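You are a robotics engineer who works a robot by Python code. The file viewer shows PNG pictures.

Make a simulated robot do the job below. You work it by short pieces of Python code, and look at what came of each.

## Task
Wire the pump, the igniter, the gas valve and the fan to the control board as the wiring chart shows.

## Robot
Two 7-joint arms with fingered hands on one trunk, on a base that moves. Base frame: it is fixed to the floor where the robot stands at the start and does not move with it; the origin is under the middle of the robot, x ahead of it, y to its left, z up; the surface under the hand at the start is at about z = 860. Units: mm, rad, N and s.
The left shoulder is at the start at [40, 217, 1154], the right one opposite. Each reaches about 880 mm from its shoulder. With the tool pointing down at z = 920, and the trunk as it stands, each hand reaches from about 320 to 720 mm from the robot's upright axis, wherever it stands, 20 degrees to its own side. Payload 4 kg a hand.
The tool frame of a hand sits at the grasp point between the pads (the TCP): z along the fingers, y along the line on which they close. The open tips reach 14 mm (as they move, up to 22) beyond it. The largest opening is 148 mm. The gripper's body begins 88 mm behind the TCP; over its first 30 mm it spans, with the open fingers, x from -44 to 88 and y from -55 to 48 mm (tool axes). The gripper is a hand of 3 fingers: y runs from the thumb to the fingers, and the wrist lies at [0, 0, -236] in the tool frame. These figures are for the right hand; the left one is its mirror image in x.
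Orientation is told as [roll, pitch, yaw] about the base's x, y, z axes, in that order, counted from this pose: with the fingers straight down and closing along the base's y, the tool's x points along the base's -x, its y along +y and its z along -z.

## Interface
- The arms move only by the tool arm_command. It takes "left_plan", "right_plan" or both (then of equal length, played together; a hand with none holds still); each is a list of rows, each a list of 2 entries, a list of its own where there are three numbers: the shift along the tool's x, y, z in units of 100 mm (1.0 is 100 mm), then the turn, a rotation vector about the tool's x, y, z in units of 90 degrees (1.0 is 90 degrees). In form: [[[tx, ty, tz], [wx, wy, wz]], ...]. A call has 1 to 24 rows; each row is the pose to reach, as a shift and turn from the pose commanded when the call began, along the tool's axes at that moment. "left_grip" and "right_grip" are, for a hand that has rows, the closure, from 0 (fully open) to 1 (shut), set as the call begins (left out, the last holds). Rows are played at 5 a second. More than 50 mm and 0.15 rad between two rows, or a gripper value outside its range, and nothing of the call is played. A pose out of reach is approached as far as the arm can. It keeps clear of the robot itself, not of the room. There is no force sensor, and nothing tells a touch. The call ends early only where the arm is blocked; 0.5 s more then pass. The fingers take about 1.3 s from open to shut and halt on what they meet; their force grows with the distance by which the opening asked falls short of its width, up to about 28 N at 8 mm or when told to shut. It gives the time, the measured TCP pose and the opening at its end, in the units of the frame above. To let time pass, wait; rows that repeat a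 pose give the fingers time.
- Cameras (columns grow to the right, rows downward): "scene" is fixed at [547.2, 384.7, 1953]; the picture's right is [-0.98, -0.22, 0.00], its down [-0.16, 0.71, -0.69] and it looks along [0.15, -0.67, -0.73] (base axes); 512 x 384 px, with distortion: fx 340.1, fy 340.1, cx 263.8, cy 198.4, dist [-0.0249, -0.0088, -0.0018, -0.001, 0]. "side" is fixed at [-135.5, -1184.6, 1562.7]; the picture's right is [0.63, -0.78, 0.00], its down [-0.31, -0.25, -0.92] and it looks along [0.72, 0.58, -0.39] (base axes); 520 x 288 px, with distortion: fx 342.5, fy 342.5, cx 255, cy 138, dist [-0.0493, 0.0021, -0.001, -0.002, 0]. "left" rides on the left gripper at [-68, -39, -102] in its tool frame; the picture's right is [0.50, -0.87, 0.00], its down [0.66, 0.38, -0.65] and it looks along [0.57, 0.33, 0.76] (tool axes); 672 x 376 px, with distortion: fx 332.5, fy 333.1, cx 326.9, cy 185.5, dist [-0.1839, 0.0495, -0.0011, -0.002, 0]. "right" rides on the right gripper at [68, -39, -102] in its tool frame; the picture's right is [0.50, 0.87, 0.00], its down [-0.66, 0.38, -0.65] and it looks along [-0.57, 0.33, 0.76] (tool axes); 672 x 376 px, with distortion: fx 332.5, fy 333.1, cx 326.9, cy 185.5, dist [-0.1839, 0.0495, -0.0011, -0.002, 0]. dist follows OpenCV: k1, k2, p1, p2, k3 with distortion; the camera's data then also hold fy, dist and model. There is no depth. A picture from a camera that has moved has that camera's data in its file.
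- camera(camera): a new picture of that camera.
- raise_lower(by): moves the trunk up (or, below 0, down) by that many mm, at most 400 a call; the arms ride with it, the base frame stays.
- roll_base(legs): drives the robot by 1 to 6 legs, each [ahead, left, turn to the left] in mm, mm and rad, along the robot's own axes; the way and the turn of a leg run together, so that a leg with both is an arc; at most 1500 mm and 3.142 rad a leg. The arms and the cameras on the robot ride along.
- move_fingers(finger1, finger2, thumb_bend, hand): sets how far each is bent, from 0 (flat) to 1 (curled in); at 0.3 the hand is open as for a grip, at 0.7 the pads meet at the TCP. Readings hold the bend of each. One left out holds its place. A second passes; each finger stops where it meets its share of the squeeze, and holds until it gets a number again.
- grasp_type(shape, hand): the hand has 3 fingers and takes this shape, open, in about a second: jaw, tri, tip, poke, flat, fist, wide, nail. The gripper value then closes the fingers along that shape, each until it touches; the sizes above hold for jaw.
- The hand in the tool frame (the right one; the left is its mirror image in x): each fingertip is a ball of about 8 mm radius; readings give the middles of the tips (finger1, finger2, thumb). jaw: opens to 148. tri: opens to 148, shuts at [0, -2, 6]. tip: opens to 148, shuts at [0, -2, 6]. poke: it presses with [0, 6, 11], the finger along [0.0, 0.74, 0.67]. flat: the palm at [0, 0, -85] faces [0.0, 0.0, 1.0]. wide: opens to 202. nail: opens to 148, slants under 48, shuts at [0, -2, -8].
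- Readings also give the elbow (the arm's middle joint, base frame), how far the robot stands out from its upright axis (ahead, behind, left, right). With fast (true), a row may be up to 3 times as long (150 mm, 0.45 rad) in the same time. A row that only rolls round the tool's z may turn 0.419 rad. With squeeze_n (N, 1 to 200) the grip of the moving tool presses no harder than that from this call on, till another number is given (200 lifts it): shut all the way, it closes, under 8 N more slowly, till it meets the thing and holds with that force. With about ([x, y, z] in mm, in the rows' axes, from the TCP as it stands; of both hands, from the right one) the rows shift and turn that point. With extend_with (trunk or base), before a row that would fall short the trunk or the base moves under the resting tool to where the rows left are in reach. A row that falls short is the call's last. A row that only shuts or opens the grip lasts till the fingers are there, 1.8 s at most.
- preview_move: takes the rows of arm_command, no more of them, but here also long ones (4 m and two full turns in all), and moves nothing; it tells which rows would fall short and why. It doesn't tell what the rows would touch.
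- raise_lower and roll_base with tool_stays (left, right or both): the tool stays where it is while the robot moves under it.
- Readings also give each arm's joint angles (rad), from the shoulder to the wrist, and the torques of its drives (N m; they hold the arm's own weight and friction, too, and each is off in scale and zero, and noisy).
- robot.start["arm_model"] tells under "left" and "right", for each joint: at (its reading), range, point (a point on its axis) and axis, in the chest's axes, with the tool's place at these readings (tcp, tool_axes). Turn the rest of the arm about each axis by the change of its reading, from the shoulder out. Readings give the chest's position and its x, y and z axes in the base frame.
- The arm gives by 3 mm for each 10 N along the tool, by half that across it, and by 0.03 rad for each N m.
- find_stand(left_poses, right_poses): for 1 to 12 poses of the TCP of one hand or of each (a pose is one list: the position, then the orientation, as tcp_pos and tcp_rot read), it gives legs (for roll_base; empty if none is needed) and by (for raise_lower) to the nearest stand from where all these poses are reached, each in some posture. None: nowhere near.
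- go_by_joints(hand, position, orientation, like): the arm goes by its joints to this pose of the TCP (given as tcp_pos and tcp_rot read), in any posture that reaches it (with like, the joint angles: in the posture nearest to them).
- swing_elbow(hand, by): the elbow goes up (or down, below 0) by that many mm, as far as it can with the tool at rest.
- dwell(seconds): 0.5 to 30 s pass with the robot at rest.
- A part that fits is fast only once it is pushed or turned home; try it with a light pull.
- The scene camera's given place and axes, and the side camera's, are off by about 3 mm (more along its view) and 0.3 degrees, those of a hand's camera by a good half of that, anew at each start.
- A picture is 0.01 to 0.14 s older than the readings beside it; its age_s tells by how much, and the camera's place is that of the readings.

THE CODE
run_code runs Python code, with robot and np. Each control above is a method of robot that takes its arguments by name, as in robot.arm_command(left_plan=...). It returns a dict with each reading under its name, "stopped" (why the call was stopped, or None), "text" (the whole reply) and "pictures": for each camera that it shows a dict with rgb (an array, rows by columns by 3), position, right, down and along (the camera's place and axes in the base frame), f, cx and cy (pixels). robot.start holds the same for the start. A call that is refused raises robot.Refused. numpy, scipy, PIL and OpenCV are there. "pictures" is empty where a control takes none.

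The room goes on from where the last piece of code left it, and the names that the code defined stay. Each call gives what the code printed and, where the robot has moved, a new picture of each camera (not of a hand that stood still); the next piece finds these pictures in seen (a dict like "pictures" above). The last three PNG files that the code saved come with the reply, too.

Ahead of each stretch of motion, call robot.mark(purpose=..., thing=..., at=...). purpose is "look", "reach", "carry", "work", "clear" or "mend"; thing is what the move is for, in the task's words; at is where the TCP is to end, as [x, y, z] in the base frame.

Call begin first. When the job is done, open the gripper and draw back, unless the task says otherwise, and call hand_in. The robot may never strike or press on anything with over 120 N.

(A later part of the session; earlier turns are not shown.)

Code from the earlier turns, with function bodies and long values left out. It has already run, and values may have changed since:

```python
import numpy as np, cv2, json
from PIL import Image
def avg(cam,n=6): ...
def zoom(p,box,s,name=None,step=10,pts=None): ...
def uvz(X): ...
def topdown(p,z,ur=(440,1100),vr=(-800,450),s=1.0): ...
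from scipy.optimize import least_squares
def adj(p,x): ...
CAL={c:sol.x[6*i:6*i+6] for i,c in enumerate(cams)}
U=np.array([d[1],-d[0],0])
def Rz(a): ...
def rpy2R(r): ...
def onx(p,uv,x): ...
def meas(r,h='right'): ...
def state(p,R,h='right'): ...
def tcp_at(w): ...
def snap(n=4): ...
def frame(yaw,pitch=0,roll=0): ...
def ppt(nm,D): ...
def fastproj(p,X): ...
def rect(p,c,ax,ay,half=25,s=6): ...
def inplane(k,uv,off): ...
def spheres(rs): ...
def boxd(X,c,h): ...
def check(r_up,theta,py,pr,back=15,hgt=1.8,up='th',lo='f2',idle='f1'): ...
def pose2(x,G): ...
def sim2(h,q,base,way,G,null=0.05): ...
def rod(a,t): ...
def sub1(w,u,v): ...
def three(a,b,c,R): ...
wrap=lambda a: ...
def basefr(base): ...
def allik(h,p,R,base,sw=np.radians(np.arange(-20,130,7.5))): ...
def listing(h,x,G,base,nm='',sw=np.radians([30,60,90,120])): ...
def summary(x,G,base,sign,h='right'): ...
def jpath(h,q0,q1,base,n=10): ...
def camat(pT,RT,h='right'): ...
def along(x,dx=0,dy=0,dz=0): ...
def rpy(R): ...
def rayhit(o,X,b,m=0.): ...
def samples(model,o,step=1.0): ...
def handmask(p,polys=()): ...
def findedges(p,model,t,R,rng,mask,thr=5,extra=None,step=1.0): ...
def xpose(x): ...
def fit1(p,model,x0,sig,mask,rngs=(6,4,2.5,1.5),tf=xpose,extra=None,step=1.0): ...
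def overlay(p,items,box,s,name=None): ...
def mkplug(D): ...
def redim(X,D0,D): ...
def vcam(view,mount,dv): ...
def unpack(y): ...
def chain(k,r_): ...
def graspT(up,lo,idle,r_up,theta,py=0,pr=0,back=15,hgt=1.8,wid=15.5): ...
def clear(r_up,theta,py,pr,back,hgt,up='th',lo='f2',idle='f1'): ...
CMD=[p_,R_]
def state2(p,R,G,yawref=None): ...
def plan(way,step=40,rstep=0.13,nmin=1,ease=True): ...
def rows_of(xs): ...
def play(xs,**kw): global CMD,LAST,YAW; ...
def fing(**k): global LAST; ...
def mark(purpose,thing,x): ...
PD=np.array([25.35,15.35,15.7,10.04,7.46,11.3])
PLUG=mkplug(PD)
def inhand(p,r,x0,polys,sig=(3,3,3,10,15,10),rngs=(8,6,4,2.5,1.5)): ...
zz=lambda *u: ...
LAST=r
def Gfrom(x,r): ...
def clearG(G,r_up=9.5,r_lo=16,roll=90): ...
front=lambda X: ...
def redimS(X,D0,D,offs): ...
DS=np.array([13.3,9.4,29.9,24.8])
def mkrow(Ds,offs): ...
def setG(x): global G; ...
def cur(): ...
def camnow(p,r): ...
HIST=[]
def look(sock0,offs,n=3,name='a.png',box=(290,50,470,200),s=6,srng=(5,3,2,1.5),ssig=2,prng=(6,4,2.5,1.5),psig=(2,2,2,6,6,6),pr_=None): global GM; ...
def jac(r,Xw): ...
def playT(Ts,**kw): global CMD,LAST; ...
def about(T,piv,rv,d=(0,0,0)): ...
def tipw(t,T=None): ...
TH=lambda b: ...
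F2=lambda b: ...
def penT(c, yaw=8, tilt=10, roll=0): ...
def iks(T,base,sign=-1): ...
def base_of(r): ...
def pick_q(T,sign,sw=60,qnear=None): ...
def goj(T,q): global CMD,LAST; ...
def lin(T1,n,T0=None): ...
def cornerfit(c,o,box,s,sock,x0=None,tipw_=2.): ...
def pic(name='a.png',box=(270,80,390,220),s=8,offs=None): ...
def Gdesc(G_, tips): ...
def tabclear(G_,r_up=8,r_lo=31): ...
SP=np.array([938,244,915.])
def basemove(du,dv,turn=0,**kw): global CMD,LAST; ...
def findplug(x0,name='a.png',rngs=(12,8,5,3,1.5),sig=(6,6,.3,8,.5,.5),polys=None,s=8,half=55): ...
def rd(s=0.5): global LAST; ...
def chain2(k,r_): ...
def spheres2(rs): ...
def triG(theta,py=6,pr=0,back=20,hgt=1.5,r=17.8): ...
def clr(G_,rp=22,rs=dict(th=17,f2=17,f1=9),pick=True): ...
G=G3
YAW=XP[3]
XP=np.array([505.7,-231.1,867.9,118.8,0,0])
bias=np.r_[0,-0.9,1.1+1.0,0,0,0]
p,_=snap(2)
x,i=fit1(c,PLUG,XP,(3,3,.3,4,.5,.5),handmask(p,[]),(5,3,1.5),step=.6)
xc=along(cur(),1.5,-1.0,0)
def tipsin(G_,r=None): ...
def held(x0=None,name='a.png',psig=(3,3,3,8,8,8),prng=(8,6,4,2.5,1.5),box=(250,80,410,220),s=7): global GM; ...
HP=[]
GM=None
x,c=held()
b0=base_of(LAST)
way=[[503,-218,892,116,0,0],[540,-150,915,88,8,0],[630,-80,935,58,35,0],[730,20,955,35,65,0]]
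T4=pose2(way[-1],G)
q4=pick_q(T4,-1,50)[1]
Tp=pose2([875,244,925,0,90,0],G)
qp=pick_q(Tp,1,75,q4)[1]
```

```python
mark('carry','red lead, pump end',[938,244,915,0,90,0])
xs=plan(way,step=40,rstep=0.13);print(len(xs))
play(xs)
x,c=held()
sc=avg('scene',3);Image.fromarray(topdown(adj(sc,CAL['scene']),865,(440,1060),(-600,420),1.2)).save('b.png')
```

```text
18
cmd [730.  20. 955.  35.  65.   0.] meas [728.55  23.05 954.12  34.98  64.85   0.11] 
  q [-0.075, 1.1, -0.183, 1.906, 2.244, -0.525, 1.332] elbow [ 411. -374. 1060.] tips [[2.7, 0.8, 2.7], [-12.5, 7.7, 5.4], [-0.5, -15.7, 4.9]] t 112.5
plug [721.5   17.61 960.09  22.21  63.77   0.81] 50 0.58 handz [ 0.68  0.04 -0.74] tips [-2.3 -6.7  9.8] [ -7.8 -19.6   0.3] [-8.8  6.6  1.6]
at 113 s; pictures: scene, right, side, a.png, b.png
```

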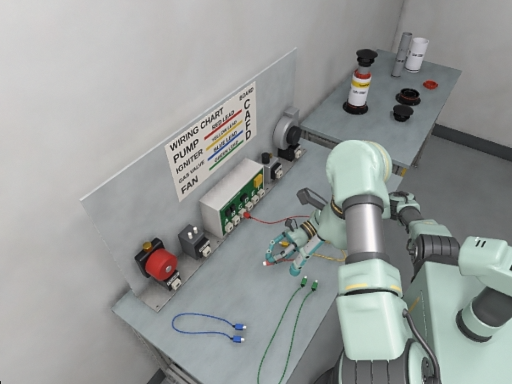

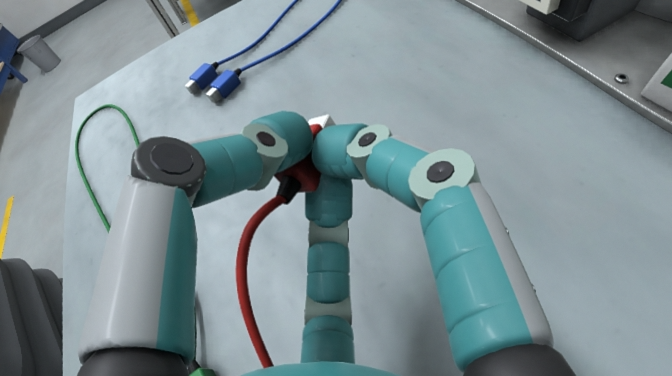

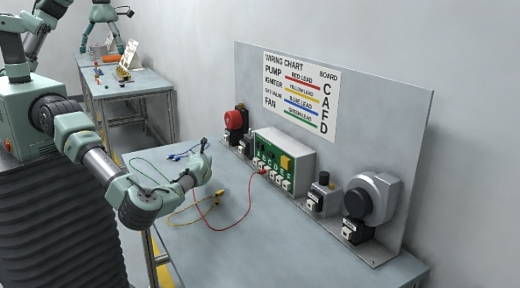

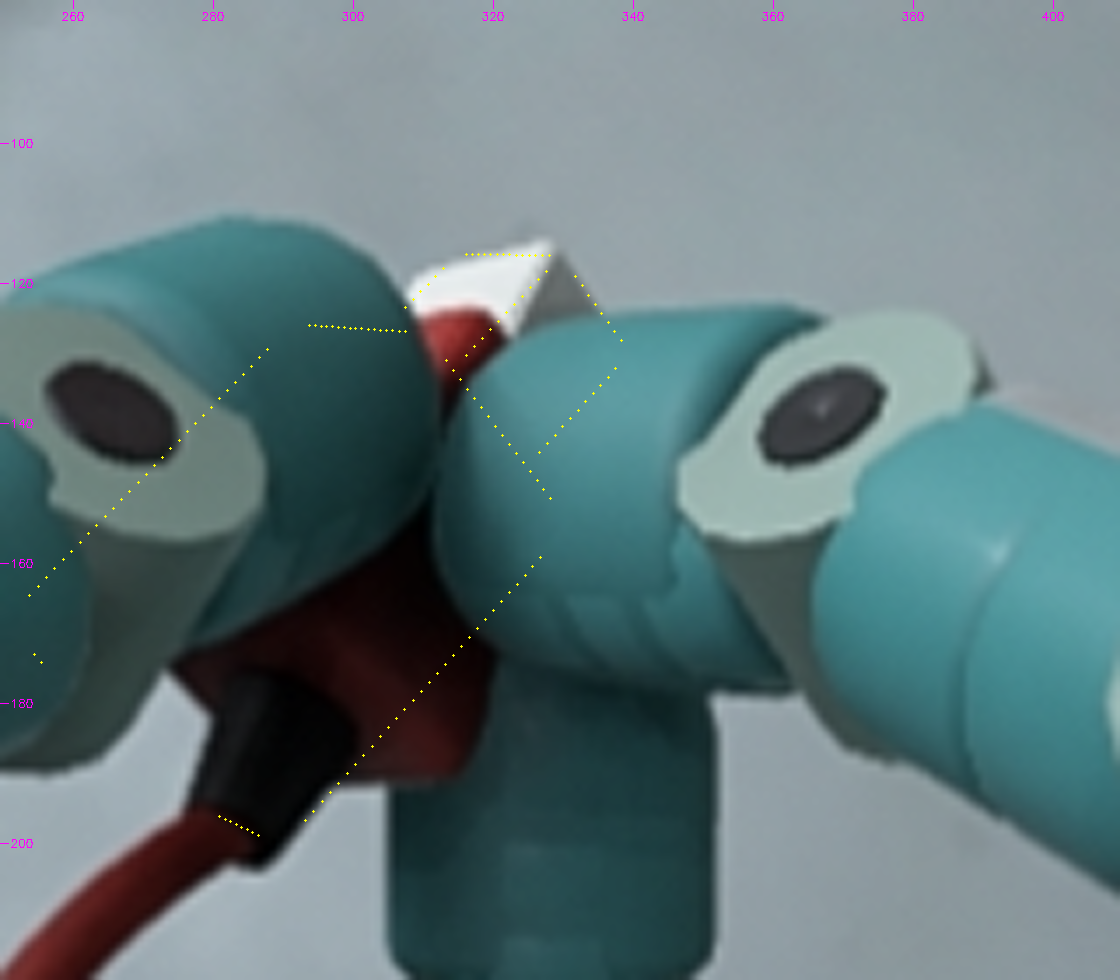

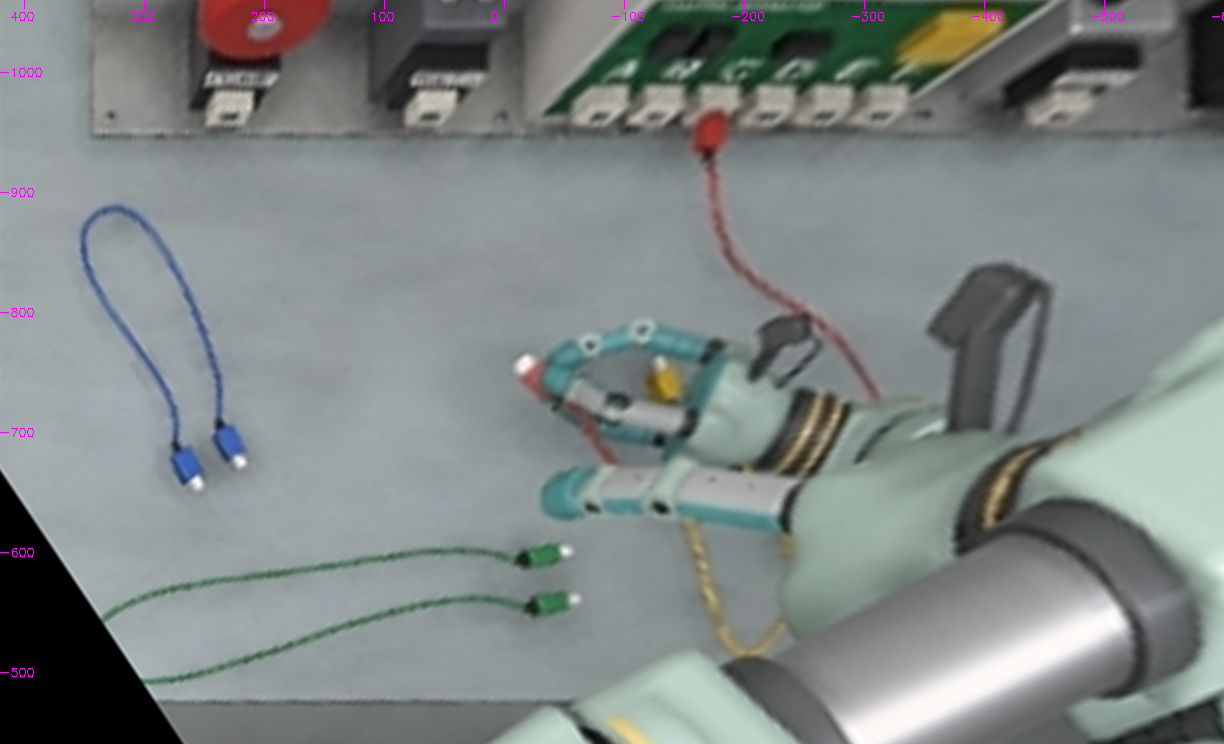

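```python
print(PLUG)
def fitH(c,r_,x0,mask,rngs=(5,3,2,1.5),sig=(4,4,4,12,12,12),extra=None,cw=1.0,pts=None):
    # edge fit of the held plug, with soft contact terms from the three fingertips
    pm,Rm=meas(r_);F=np.array([pm+Rm@np.array(f) for f in r_['right_fingertips']]);x0=np.array(x0,float);x=x0.copy();sig=np.array(sig,float)
    def con(y):
        t,R=xpose(y);L=(F-t)@R;o=[cw*(L[1,1]+L[2,1])/1.5,cw*(L[0,2]-13.6)/1.2,cw*(L[2,1]-L[1,1]-27.4)/2]
        if pts: o+=list(np.concatenate([fastproj(c,(t+R@np.array(P_))[None])[0]-u for P_,u in pts])/.8)
        return np.r_[o,(y-x0)/sig]
    x=least_squares(con,x).x;info=None
    for rng in rngs:
        X,e,n=findedges(c,PLUG,*xpose(x),rng,mask,extra=extra,step=.5)
        def f(y):
            t,R=xpose(y);d=((fastproj(c,t+X@R.T)-e)*n).sum(1)/.6;k=max(1,rng/1.5)
            return np.r_[np.sign(d)*k*np.sqrt(np.log1p((d/k)**2)),con(y)]
        s=least_squares(f,x,x_scale=np.minimum(sig,1));x=s.x
        t,R=xpose(x);d=((fastproj(c,t+X@R.T)-e)*n).sum(1);info=dict(n=len(X),rms=round(float(np.sqrt(np.mean(np.minimum(d**2,1)))),2),sd=np.sqrt(np.diag(np.linalg.inv(s.jac.T@s.jac))))
    return x,info
p,_=snap(4);c=camnow(p,LAST);xg=state2(*meas(LAST),Gfrom(HIST[-2][2],HIST[-2][1]),YAW)
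pts=[([10.04,3.73,5.65],(328.3,113.6)),([10.04,3.73,-5.65],(309,119.5)),([-25.1,7.2,-7.4],(272.5,174)),([-25.1,-7.2,7.4],(316,190))]
x,_=fitH(c,LAST,xg,None,(),pts=pts);print(x)
x,i=fitH(c,LAST,x,handmask(p,[]),(3,2,1.5));print(x,i);GM=Gfrom(x,LAST);print('handz',GM[1][:,2],'tips',*tipsin(GM))
g=(np.clip(c['rgb']/255.,0,1)**.6*255).astype(np.uint8);c2=dict(c);c2['rgb']=g
overlay(c2,[(PLUG,xpose(x),(255,255,0))],(250,90,370,215),8,'a.png');
sd=avg('side',4);zoom(sd,(140,140,300,250),8,'b.png');
```

```text
[{'c': array([-12.68,   0.  ,   0.  ]), 'h': array([12.68,  7.67,  7.85]), 'rho': 1.2, 'crease': False}, {'c': array([5.02, 0.  , 0.  ]), 'h': array([5.02, 3.73, 5.65]), 'rho': 0.0, 'crease': True}, {'c': array([-30.35,   0.  ,   0.  ]), 'h': array([5. , 4.2, 4.2]), 'rho': None}]
[724.73  25.77 950.91  44.07  64.07  -4.87]
[724.33  24.85 952.24  45.16  72.34  -7.02] {'n': 47, 'rms': 0.21, 'sd': array([0.15, 0.65, 0.65, 0.94, 1.14, 0.62])}
handz [ 0.92 -0.05 -0.39] tips [-14.4   0.2  13.7] [-16.2 -13.8   4.5] [-16.4  12.4   2.1]
at 113 s; pictures: a.png, b.png
```

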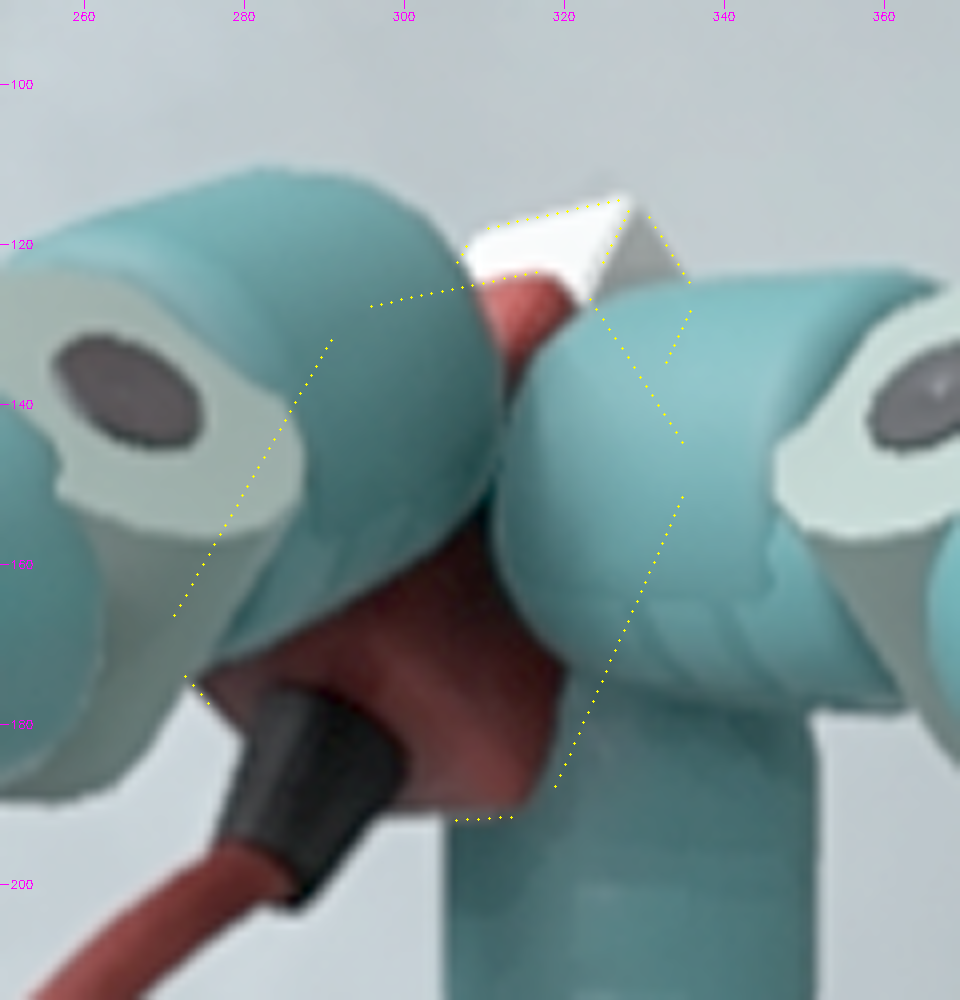

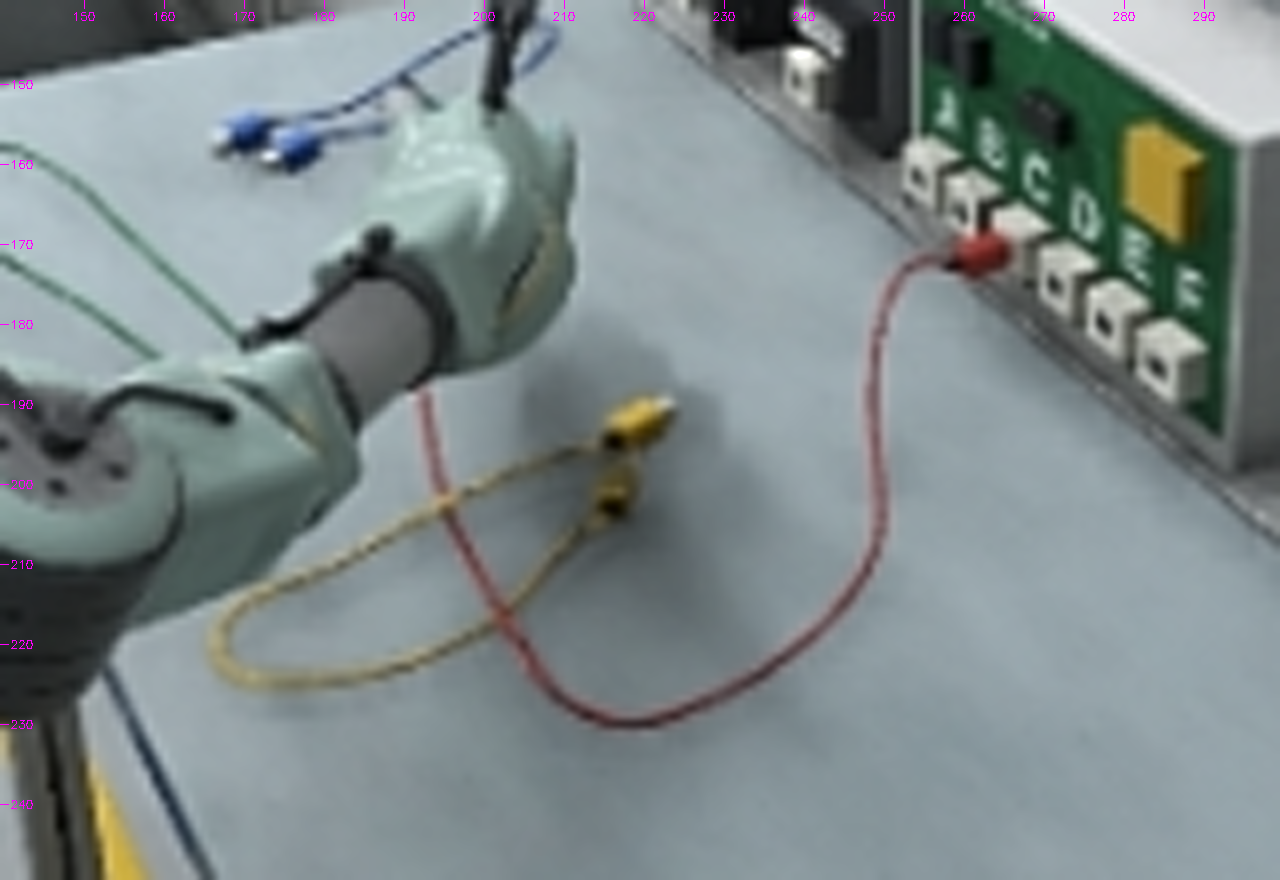

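```python
G=GM;YAW=45;print(cur())
Tp=pose2([878,244,932,0,90,-1],G);q0=np.array(LAST['right_joint angles']);s_=pick_q(Tp,1,75);print(s_);jpath('right',q0,s_[1],base_of(LAST),8);clr(G,rs=dict(th=15.7,f2=14.7,f1=3),pick=False)
```

```text
[725.77  21.81 953.14  45.2   72.51  -7.1 ]
(np.float64(77.5), array([ 0.88,  0.49, -1.43,  1.49,  2.16,  1.18,  0.93]), np.float64(0.7037345972312985), array([ 492.62, -321.51, 1027.09]))
  tcp [720.   4. 965.] wrist [ 631. -205. 1030.] elbow [ 413. -376. 1065.]
  tcp [752.  27. 957.] wrist [ 636. -174. 1000.] elbow [ 426. -353. 1040.]
  tcp [780.  54. 947.] wrist [ 642. -135.  975.] elbow [ 443. -326. 1020.]
  tcp [804.  83. 936.] wrist [646. -90. 956.] elbow [ 463. -296. 1005.]
  tcp [823. 115. 926.] wrist [649. -43. 944.] elbow [ 486. -264.  996.]
  tcp [837. 149. 919.] wrist [650.   6. 938.] elbow [ 509. -229.  994.]
  tcp [847. 180. 917.] wrist [649.  54. 937.] elbow [ 533. -193.  998.]
  tcp [854. 209. 921.] wrist [647.  99. 941.] elbow [ 555. -156. 1010.]
  tcp [860. 232. 932.] wrist [644. 139. 947.] elbow [ 576. -120. 1027.]
{'TAB': '6.3 f20', 'WR': 8, 'OWNH': '3.3 f12', 'HOUS': '4.3 f12', 'BRD': '21.3 f12', 'P88': '14.8 f10'}
at 113 s; pictures: none, as the robot has not moved
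```

```python
Tp=pose2([876,244,944,0,90,-1],G);s_=pick_q(Tp,1,75)
mark('carry','red lead, pump end',[938,244,915,0,90,0])
goj(Tp,s_[1]);YAW=0
play(plan([[895,244,922,0,90,-1]],step=15))
```

```text
goj None cmd-meas [ 0.26 -0.55 -0.06] q [0.901, 0.511, -1.421, 1.562, 2.187, 1.213, 0.866] elbow [ 581. -124. 1034.] tips [[1.2, 0.9, 3.0], [-11.4, 9.0, 4.8], [-0.5, -15.7, 4.9]] t 116.2
cmd [895. 244. 922.   0.  90.  -1.] meas [894.35 244.72 922.57  -0.03  89.81  -1.15] 
  q [0.888, 0.478, -1.415, 1.433, 2.162, 1.119, 0.967] elbow [ 575. -114. 1027.] tips [[1.2, 0.9, 3.0], [-10.2, 9.1, 4.5], [-0.5, -15.7, 4.9]] t 117.2
at 117 s; pictures: scene, right, side
```

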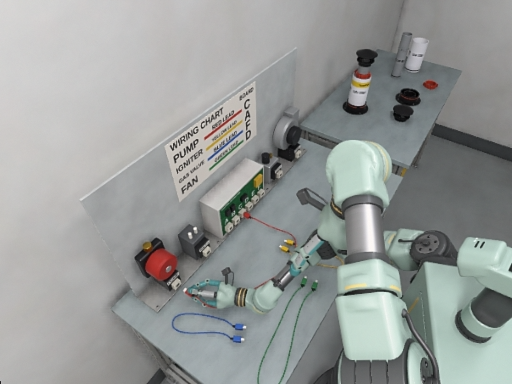

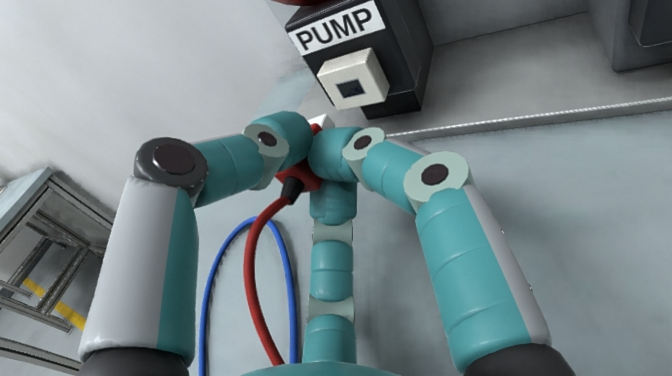

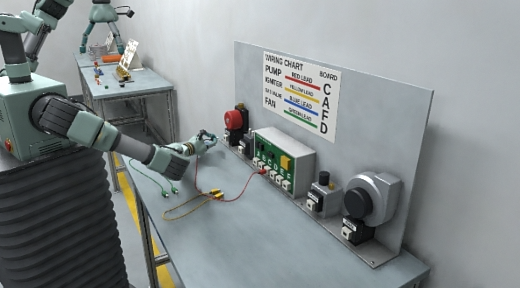

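```python
def gam(c,g=.65):
    c2={k:v for k,v in c.items() if k!='_f'};c2['rgb']=(np.clip(c['rgb']/255.,0,1)**g*255).astype(np.uint8);return c2
def look2(sock0,offs,name='a.png',box=(260,35,400,215),s=6,srng=(6,4,2.5,1.5),ssig=2,prng=(4,3,2,1.5),pts=None,fresh=False):
    global GM
    if fresh: rd()
    p,_=snap(3);r_=LAST;c=camnow(p,r_);m=handmask(p,HP);xg=state2(*meas(r_),GM,YAW);us=sock0[0]
    x,i=fitH(c,r_,xg,m,prng,sig=(2,2,2,5,5,5),extra=lambda X:X@U<us-1.0,pts=pts)
    t,R=xpose(x);o=R.T@(c['position']-t)
    def ex(X):
        Y=(X-t)@R;return (X@U<us+19)&~rayhit(o,Y,PLUG[0],1.)&~rayhit(o,Y,PLUG[1],1.)
    xs,j=fit1(c,mkrow(DS,offs),list(sock0[:3])+[0,0,0],[ssig]*3+[.2,.2,.2],m,srng,extra=lambda X:ex(X)&(X@U<us+3))
    tip=uvz(t+R@[PD[3],0,0]);GM=Gfrom(x,r_)
    print('plug',x,i['n'],i['rms'],i['sd'],'\n handz',GM[1][:,2],'tips',*tipsin(GM),'\nsock',xs[:3],j['n'],j['rms'],j['sd'][:3],'\n tip-sock',tip-xs[:3],'face-sock',x[:3]-xs[:3])
    HIST.append((p,r_,x,xs))
    overlay(gam(c,.8),[(PLUG,xpose(x),(255,255,0)),(mkrow(DS,offs),xpose(xs),(255,0,255))],box,s,name)
    return x,xs,c
x,xs,c=look2(SP,[0],fresh=True,srng=(10,6,4,2.5,1.5),ssig=3)
sd=avg('side',4);zoom(sd,(140,110,280,235),8,'b.png');
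sc=avg('scene',4);zoom(sc,(150,230,330,340),7,'c.png');
```

```text
bend [0.73, 0.67, 0.65] tips [[1.2, 0.9, 3.0], [-10.2, 9.1, 4.5], [-0.5, -15.7, 4.9]] gap 26.6 t 117.7
plug [895.84 246.12 922.15   1.3   84.26   0.22] 53 0.27 [0.53 0.48 0.4  0.81 0.87 0.46] 
 handz [ 0.93 -0.03 -0.38] tips [-16.   -1.   13.3] [-17.5 -13.4   6.8] [-17.2  13.1   4.2] 
sock [938.98 244.71 915.48] 89 0.23 [0.61 0.41 0.39] 
 tip-sock [-33.1    1.64   6.71] face-sock [-43.14   1.41   6.68]
at 118 s; pictures: scene, side, a.png, b.png, c.png
```

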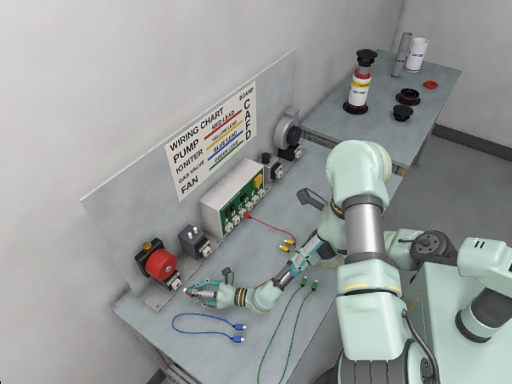

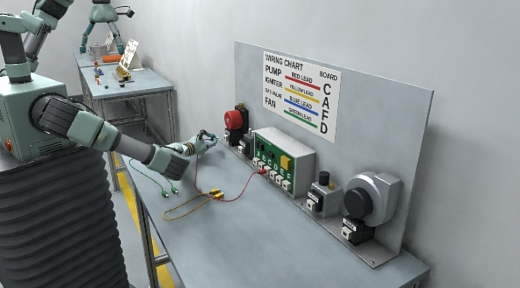

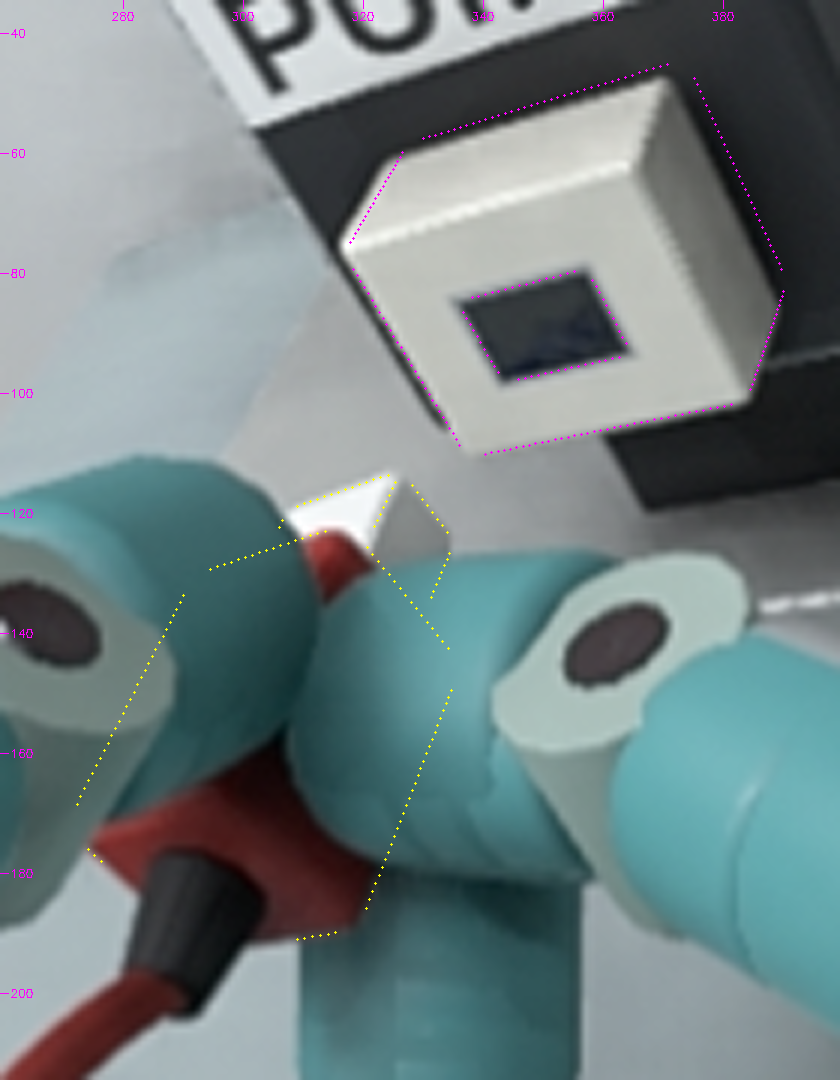

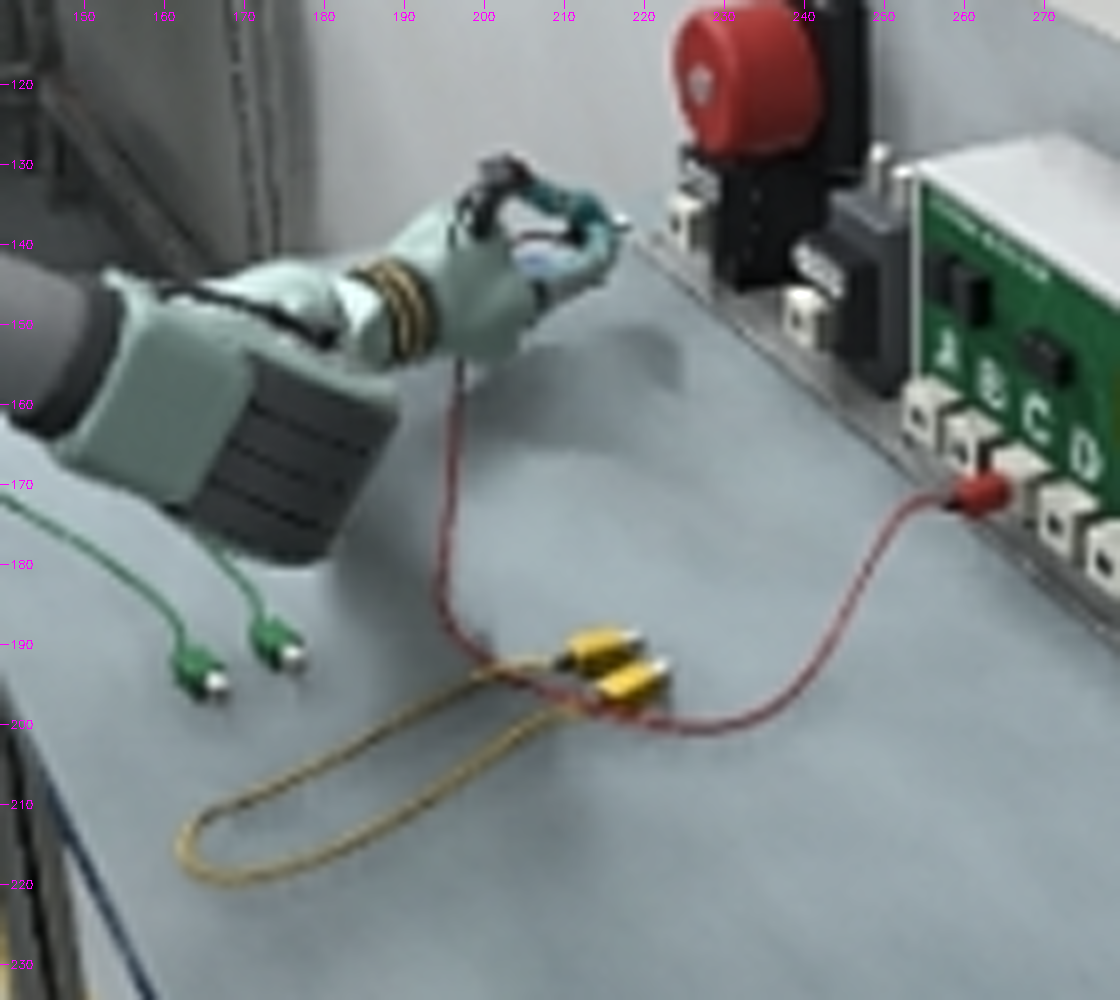

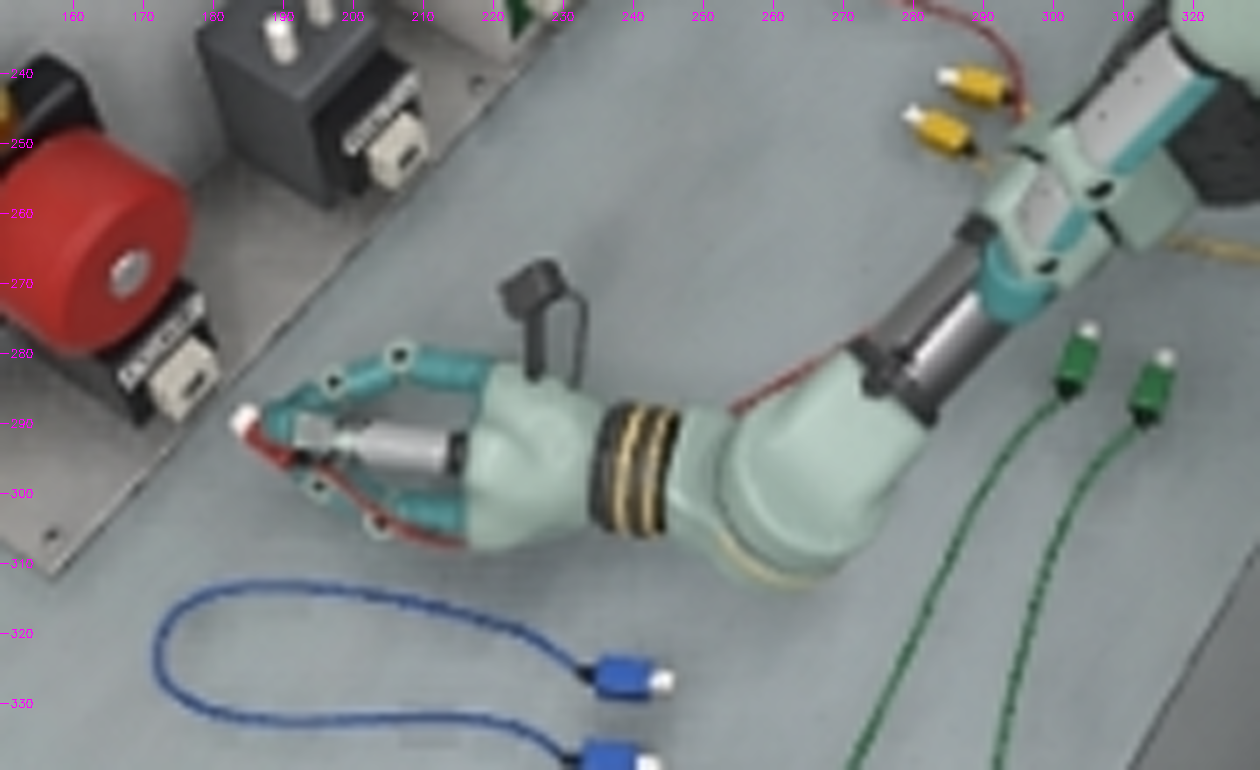

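```python
SKC=np.array([938.3,244.9,915.6])
setG(x);YAW=0
xt=np.r_[SKC+[-14,0,0.3],0,89,-1.5];print(summary(xt,G,base_of(LAST),1));print('wrist',uvz(pose2(xt,G)[0]-236*pose2(xt,G)[1][:,2]))
play(plan([xt+[-8,0,0.8,0,0,0],xt],step=10))
x,xs,c=look2(SKC,[0],fresh=True,ssig=1,box=(260,70,400,215),s=7)
```

```text
15:2.3,0.4,0.4 z923 | 30:2.1,0.5,0.7 z936 | 45:2.1,0.7,0.9 z958 | 60:2.1,0.8,1.0 z986 | 75:2.1,1.0,1.1 z1019 | 90:2.2,1.1,1.3 z1054 | 105:2.3,1.2,1.4 z1089 | 120:2.3,1.3,1.5 z1121 q4=1.27
wrist [687.04 141.84 929.68]
cmd [924.3 244.9 915.9   0.   89.   -1.5] meas [922.68 245.93 915.36  -0.21  88.98  -1.59] 
  q [0.887, 0.435, -1.374, 1.29, 2.147, 1.025, 1.134] elbow [ 573.  -99. 1019.] tips [[1.2, 0.9, 3.0], [-10.2, 9.1, 4.5], [-0.5, -15.7, 4.9]] t 118.8
bend [0.73, 0.67, 0.65] tips [[1.2, 0.9, 3.0], [-10.2, 9.1, 4.5], [-0.5, -15.7, 4.9]] gap 26.6 t 119.3
plug [923.35 245.42 914.59  -1.19  88.51  -1.2 ] 54 0.34 [0.53 0.49 0.38 0.86 0.88 0.42] 
 handz [ 0.92 -0.03 -0.39] tips [-16.2  -0.9  13.9] [-17.9 -13.2   7.3] [-17.5  13.3   5. ] 
sock [937.91 244.7  915.27] 29 0.33 [0.57 0.44 0.36] 
 tip-sock [-4.53  0.5  -0.89] face-sock [-14.57   0.71  -0.68]
at 119 s; pictures: scene, right, side, a.png
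```

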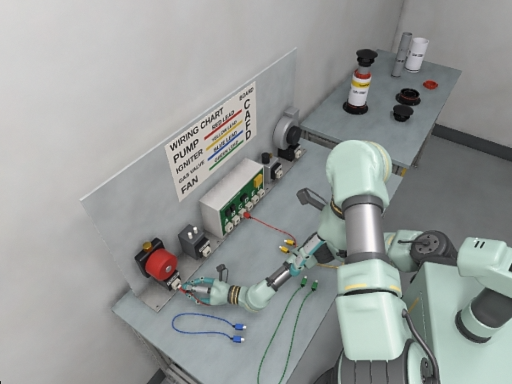

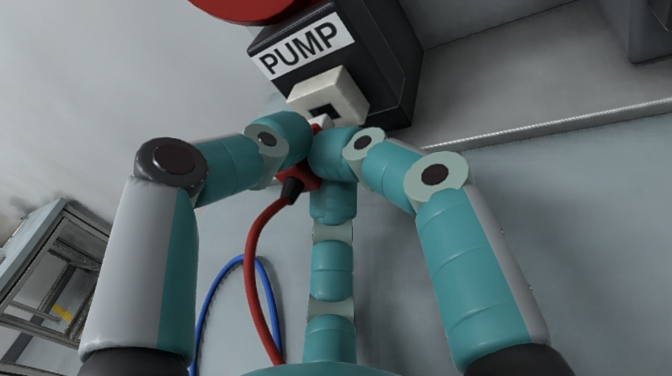

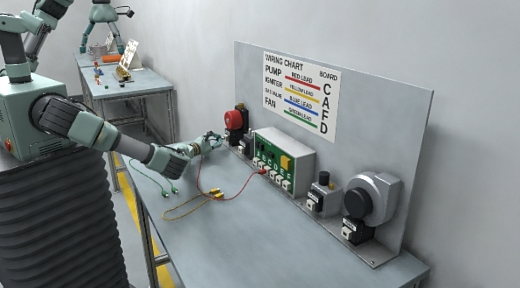

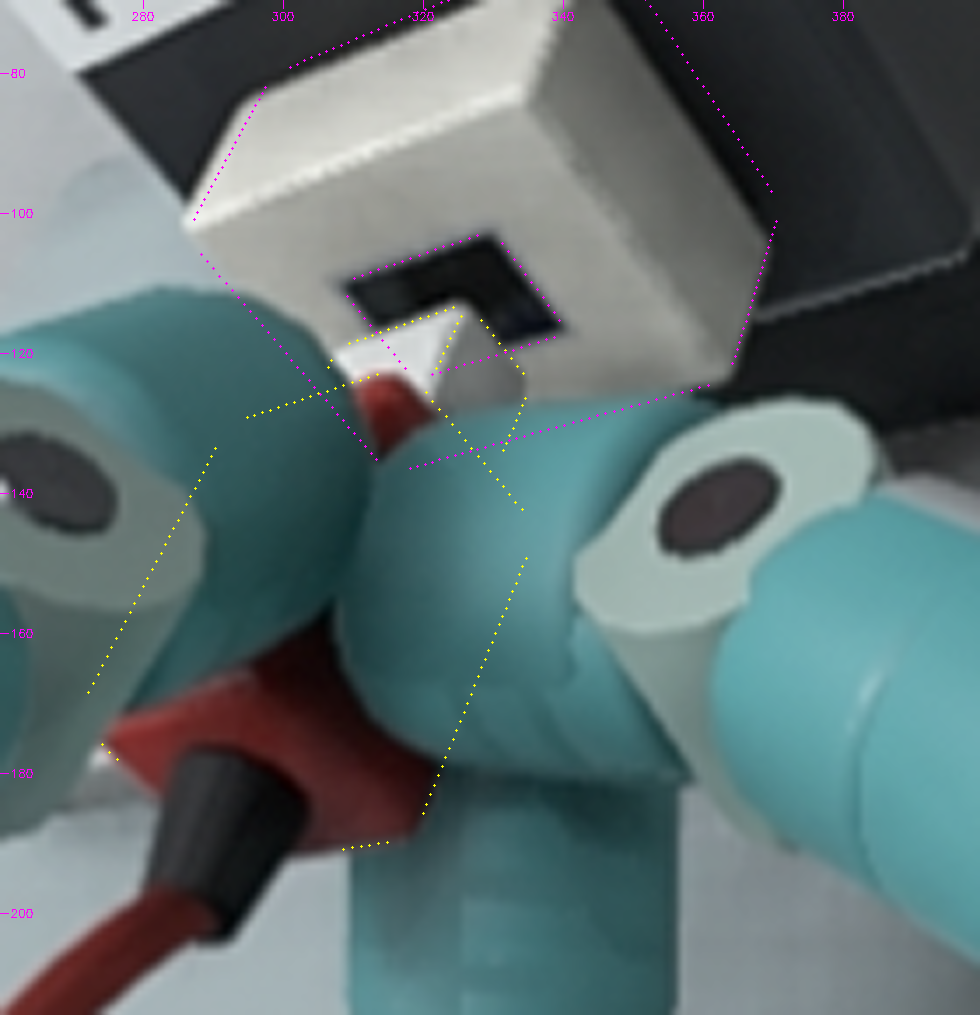

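```python
mark('work','red lead, pump end',[938,244.8,915.5,0,90,0])
setG(x);xt=cur()+[4.0,-0.1,1.0,1.0,0.7,0]
play([cur()+[1.5,0,1.0,.5,.4,0],xt])
x,xs,c=look2(SKC,[0],fresh=True,ssig=1,box=(260,70,400,215),s=7)
```

```text
cmd [927.35 245.32 915.59  -0.19  89.21  -1.2 ] meas [927.   245.17 916.39  -0.12  88.96  -1.23] 
  q [0.908, 0.445, -1.401, 1.272, 2.15, 0.988, 1.194] elbow [ 581. -101. 1030.] tips [[1.2, 0.9, 3.0], [-10.2, 9.1, 4.5], [-0.5, -15.7, 4.9]] t 121.1
bend [0.74, 0.67, 0.65] tips [[0.2, -0.3, 3.3], [-10.2, 9.1, 4.5], [-0.5, -15.7, 4.9]] gap 26.6 t 121.6
plug [928.36 245.05 915.56   1.9   89.37  -2.23] 22 0.38 [0.64 0.83 0.66 3.01 3.25 2.01] 
 handz [ 0.93 -0.02 -0.36] tips [-16.7   0.2  13.1] [-17.7 -12.8   7.9] [-17.7  13.7   5.5] 
sock [937.92 243.75 914.11] 9 0.26 [0.64 0.55 0.56] 
 tip-sock [0.46 1.63 1.07] face-sock [-9.57  1.3   1.46]
at 122 s; pictures: scene, right, side, a.png
```

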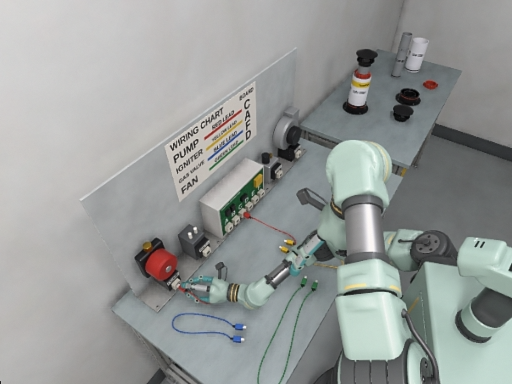

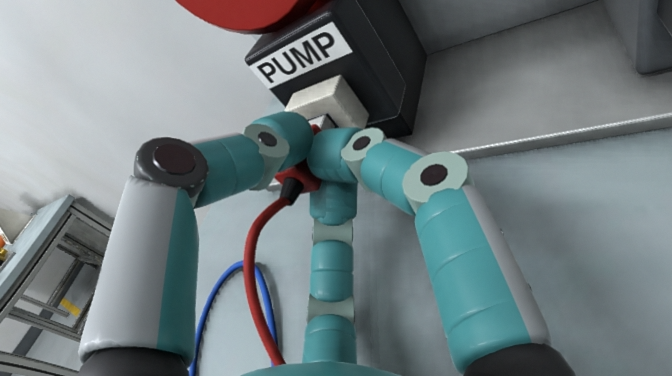

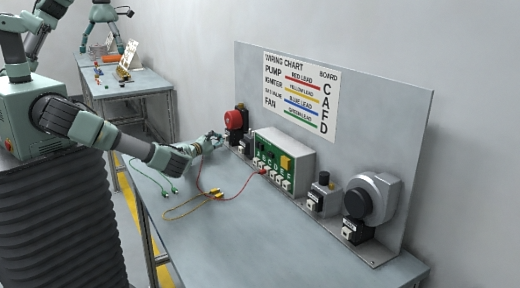

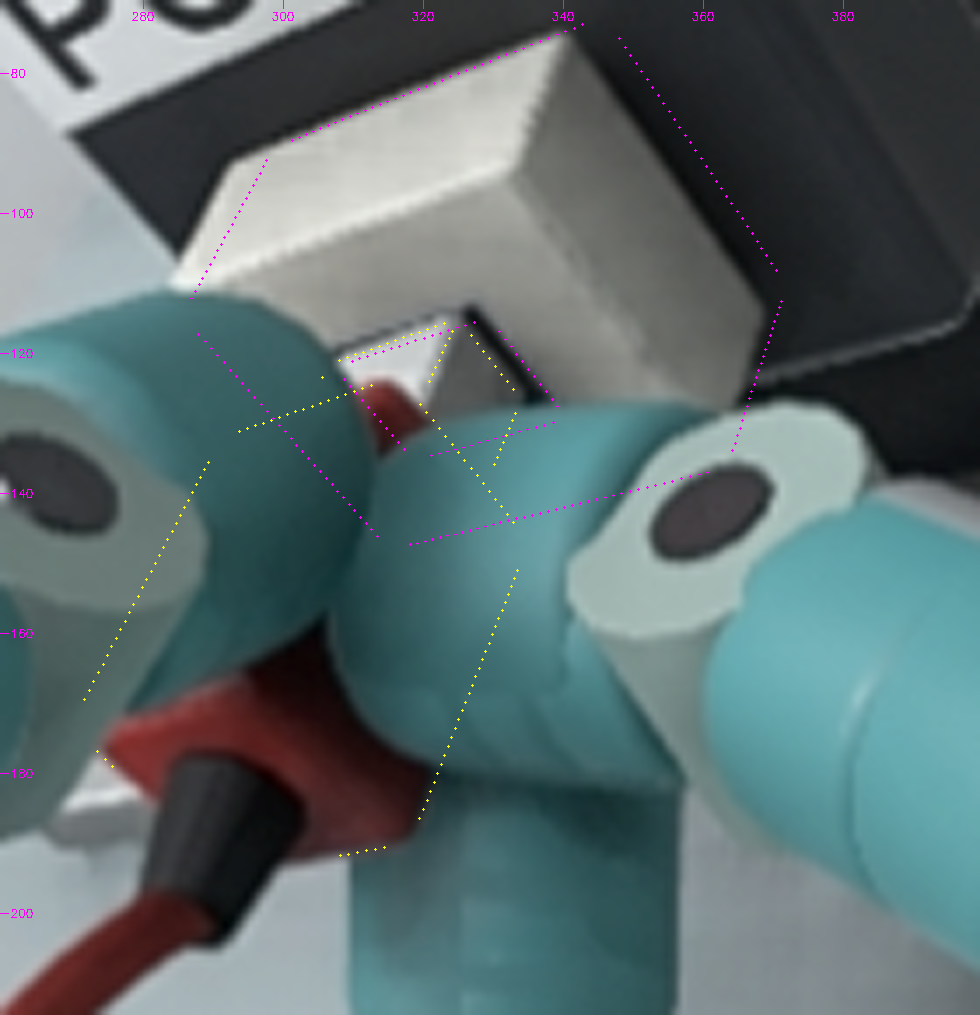

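```python
x0_=cur();print(x0_)
play([x0_+[2.5,-.1,-.1,0,0,0],x0_+[5,-.2,-.2,0,0,0]])
rd()
p,_=snap(3);c=camnow(p,LAST);zoom(gam(c,.8),(260,70,400,215),7,'a.png');
# refine the housing model on the earlier, unhidden view
def mksock(offs,dep=18.4,Ds=None):
    hw,hh,Hw,Hh=DS if Ds is None else Ds;m=[]
    for o in offs: m+=[dict(c=np.array([dep/2,o,0]),h=np.array([dep/2,Hw/2,Hh/2]),rho=0.8,crease=True),dict(c=np.array([0,o,0.]),h=np.array([0,hw/2,hh/2]),rho=0,flat=True)]
    return m
p1,r1_,x1_,xs1=HIST[-3];c1=camnow(p1,r1_)
for dep in(15,16,17,18.4):
    xs_,j=fit1(c1,mksock([0],dep),list(SKC)+[0,0,0],[2]*3+[.2,.2,.2],handmask(p1,[]),(3,2,1.5));print(dep,xs_[:3],j['n'],j['rms'])
xs_,j=fit1(c1,mksock([0],16),list(SKC)+[0,0,0],[2]*3+[.2,.2,.2],handmask(p1,[]),(3,2,1.5))
overlay(c1,[(mksock([0],16),xpose(xs_),(255,0,255))],(300,35,400,125),9,'b.png');
```

```text
[927.35 245.32 915.59  -0.19  89.21  -1.2 ]
cmd [932.35 245.12 915.39  -0.19  89.21  -1.2 ] meas [930.34 244.52 916.19   0.08  89.09  -1.34] 
  q [0.909, 0.442, -1.4, 1.253, 2.147, 0.969, 1.211] elbow [ 577.  -99. 1027.] tips [[-0.1, -0.4, 2.4], [-10.2, 9.1, 4.5], [-0.2, -15.0, 4.5]] t 122.6
bend [0.74, 0.68, 0.66] tips [[-0.1, -0.4, 2.4], [-10.2, 9.1, 4.5], [-0.2, -15.0, 4.5]] gap 26.1 t 123.1
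15 [937.52 243.89 916.46] 221 0.43
16 [938.64 244.48 915.71] 210 0.41
17 [939.18 244.76 915.34] 192 0.39
18.4 [938.   244.08 916.13] 173 0.35
at 123 s; pictures: scene, side, a.png, b.png
```

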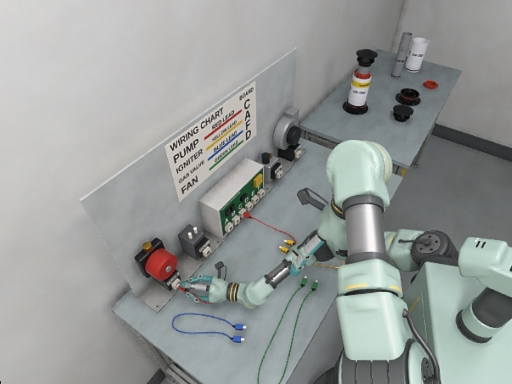

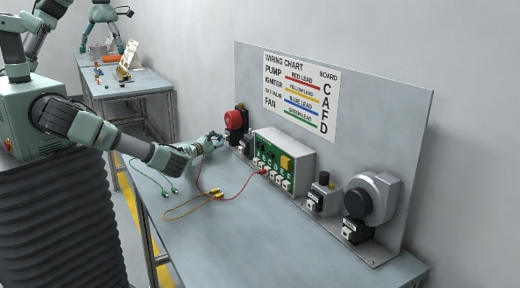

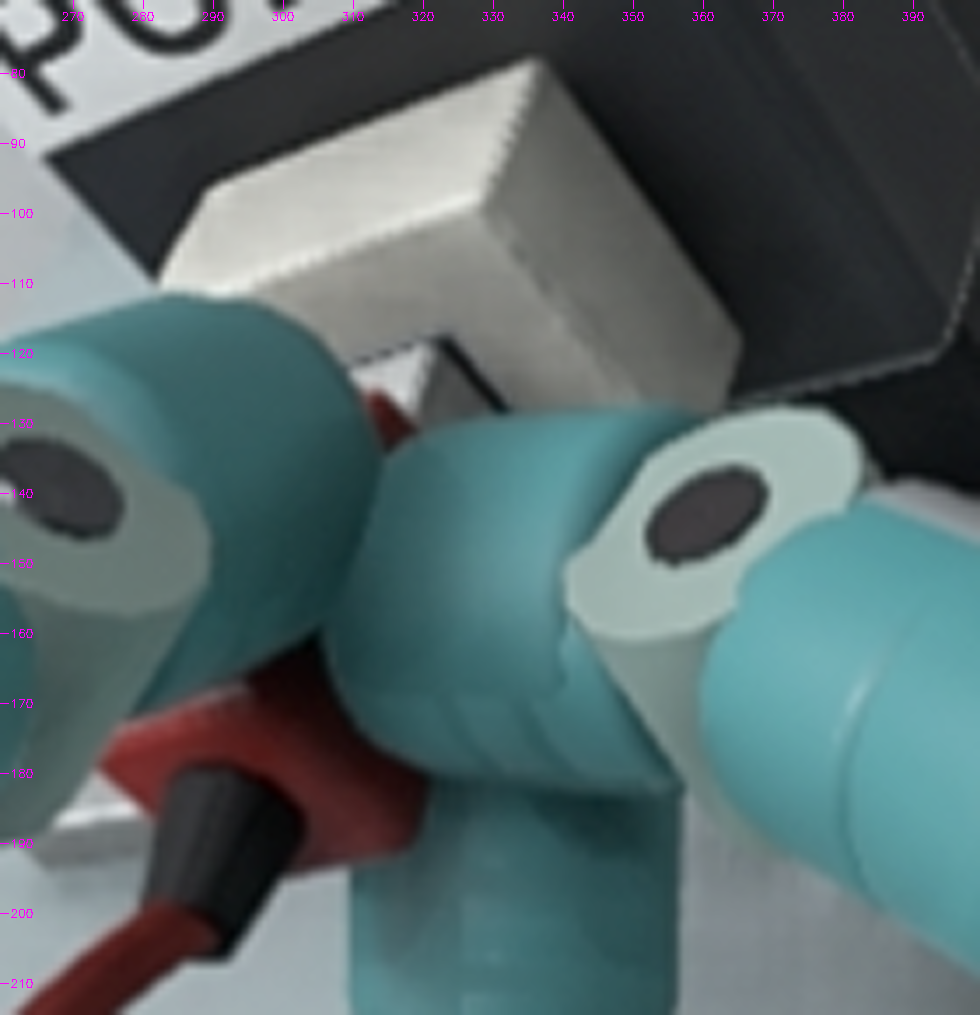

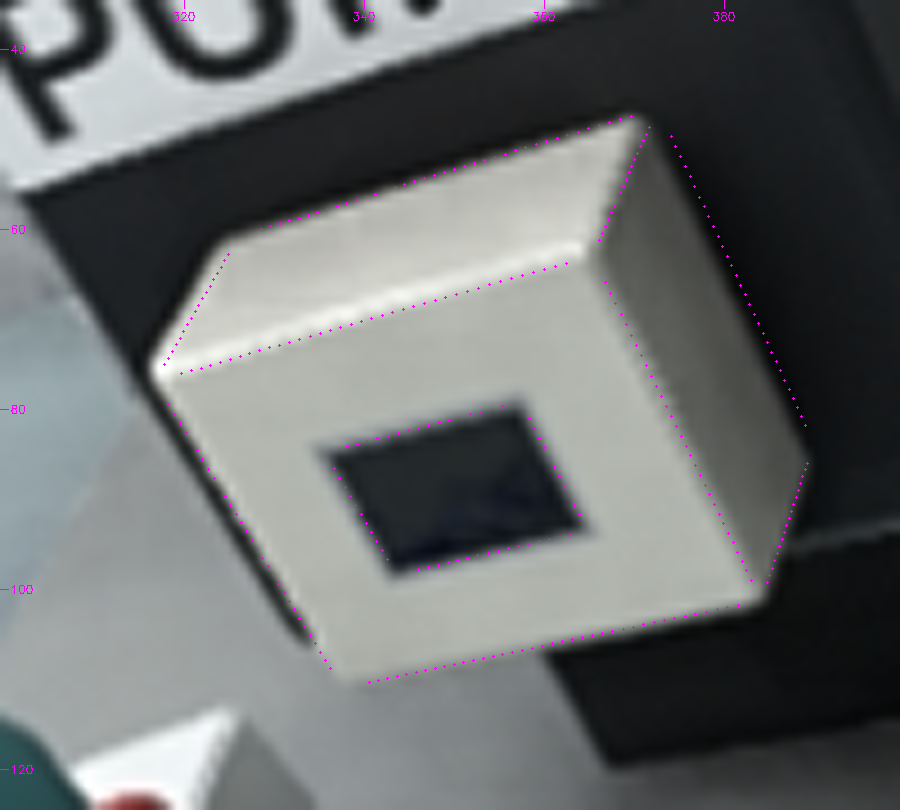

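```python
x0_=cur()
play([x0_+[0,-.2,-.8,0,.8,0],x0_+[.5,-.3,-1.3,0,1.5,0]])
rd()
p,_=snap(3);c=camnow(p,LAST);zoom(gam(c,.8),(260,70,400,215),7,'a.png');HIST.append((p,LAST,None,None))
```

```text
cmd [932.85 244.82 914.09  -0.19  90.71  -1.2 ] meas [931.3  244.36 914.53  -0.17  90.75  -1.31] 
  q [0.899, 0.435, -1.388, 1.239, 2.121, 0.963, 1.253] elbow [ 574. -100. 1027.] tips [[-0.1, -0.4, 2.4], [-10.2, 9.1, 4.5], [-0.2, -15.0, 4.5]] t 124.0
bend [0.74, 0.68, 0.65] tips [[-0.3, -1.6, 2.1], [-10.2, 9.1, 4.5], [-0.2, -15.0, 4.5]] gap 26.1 t 124.5
at 125 s; pictures: scene, side, a.png
```

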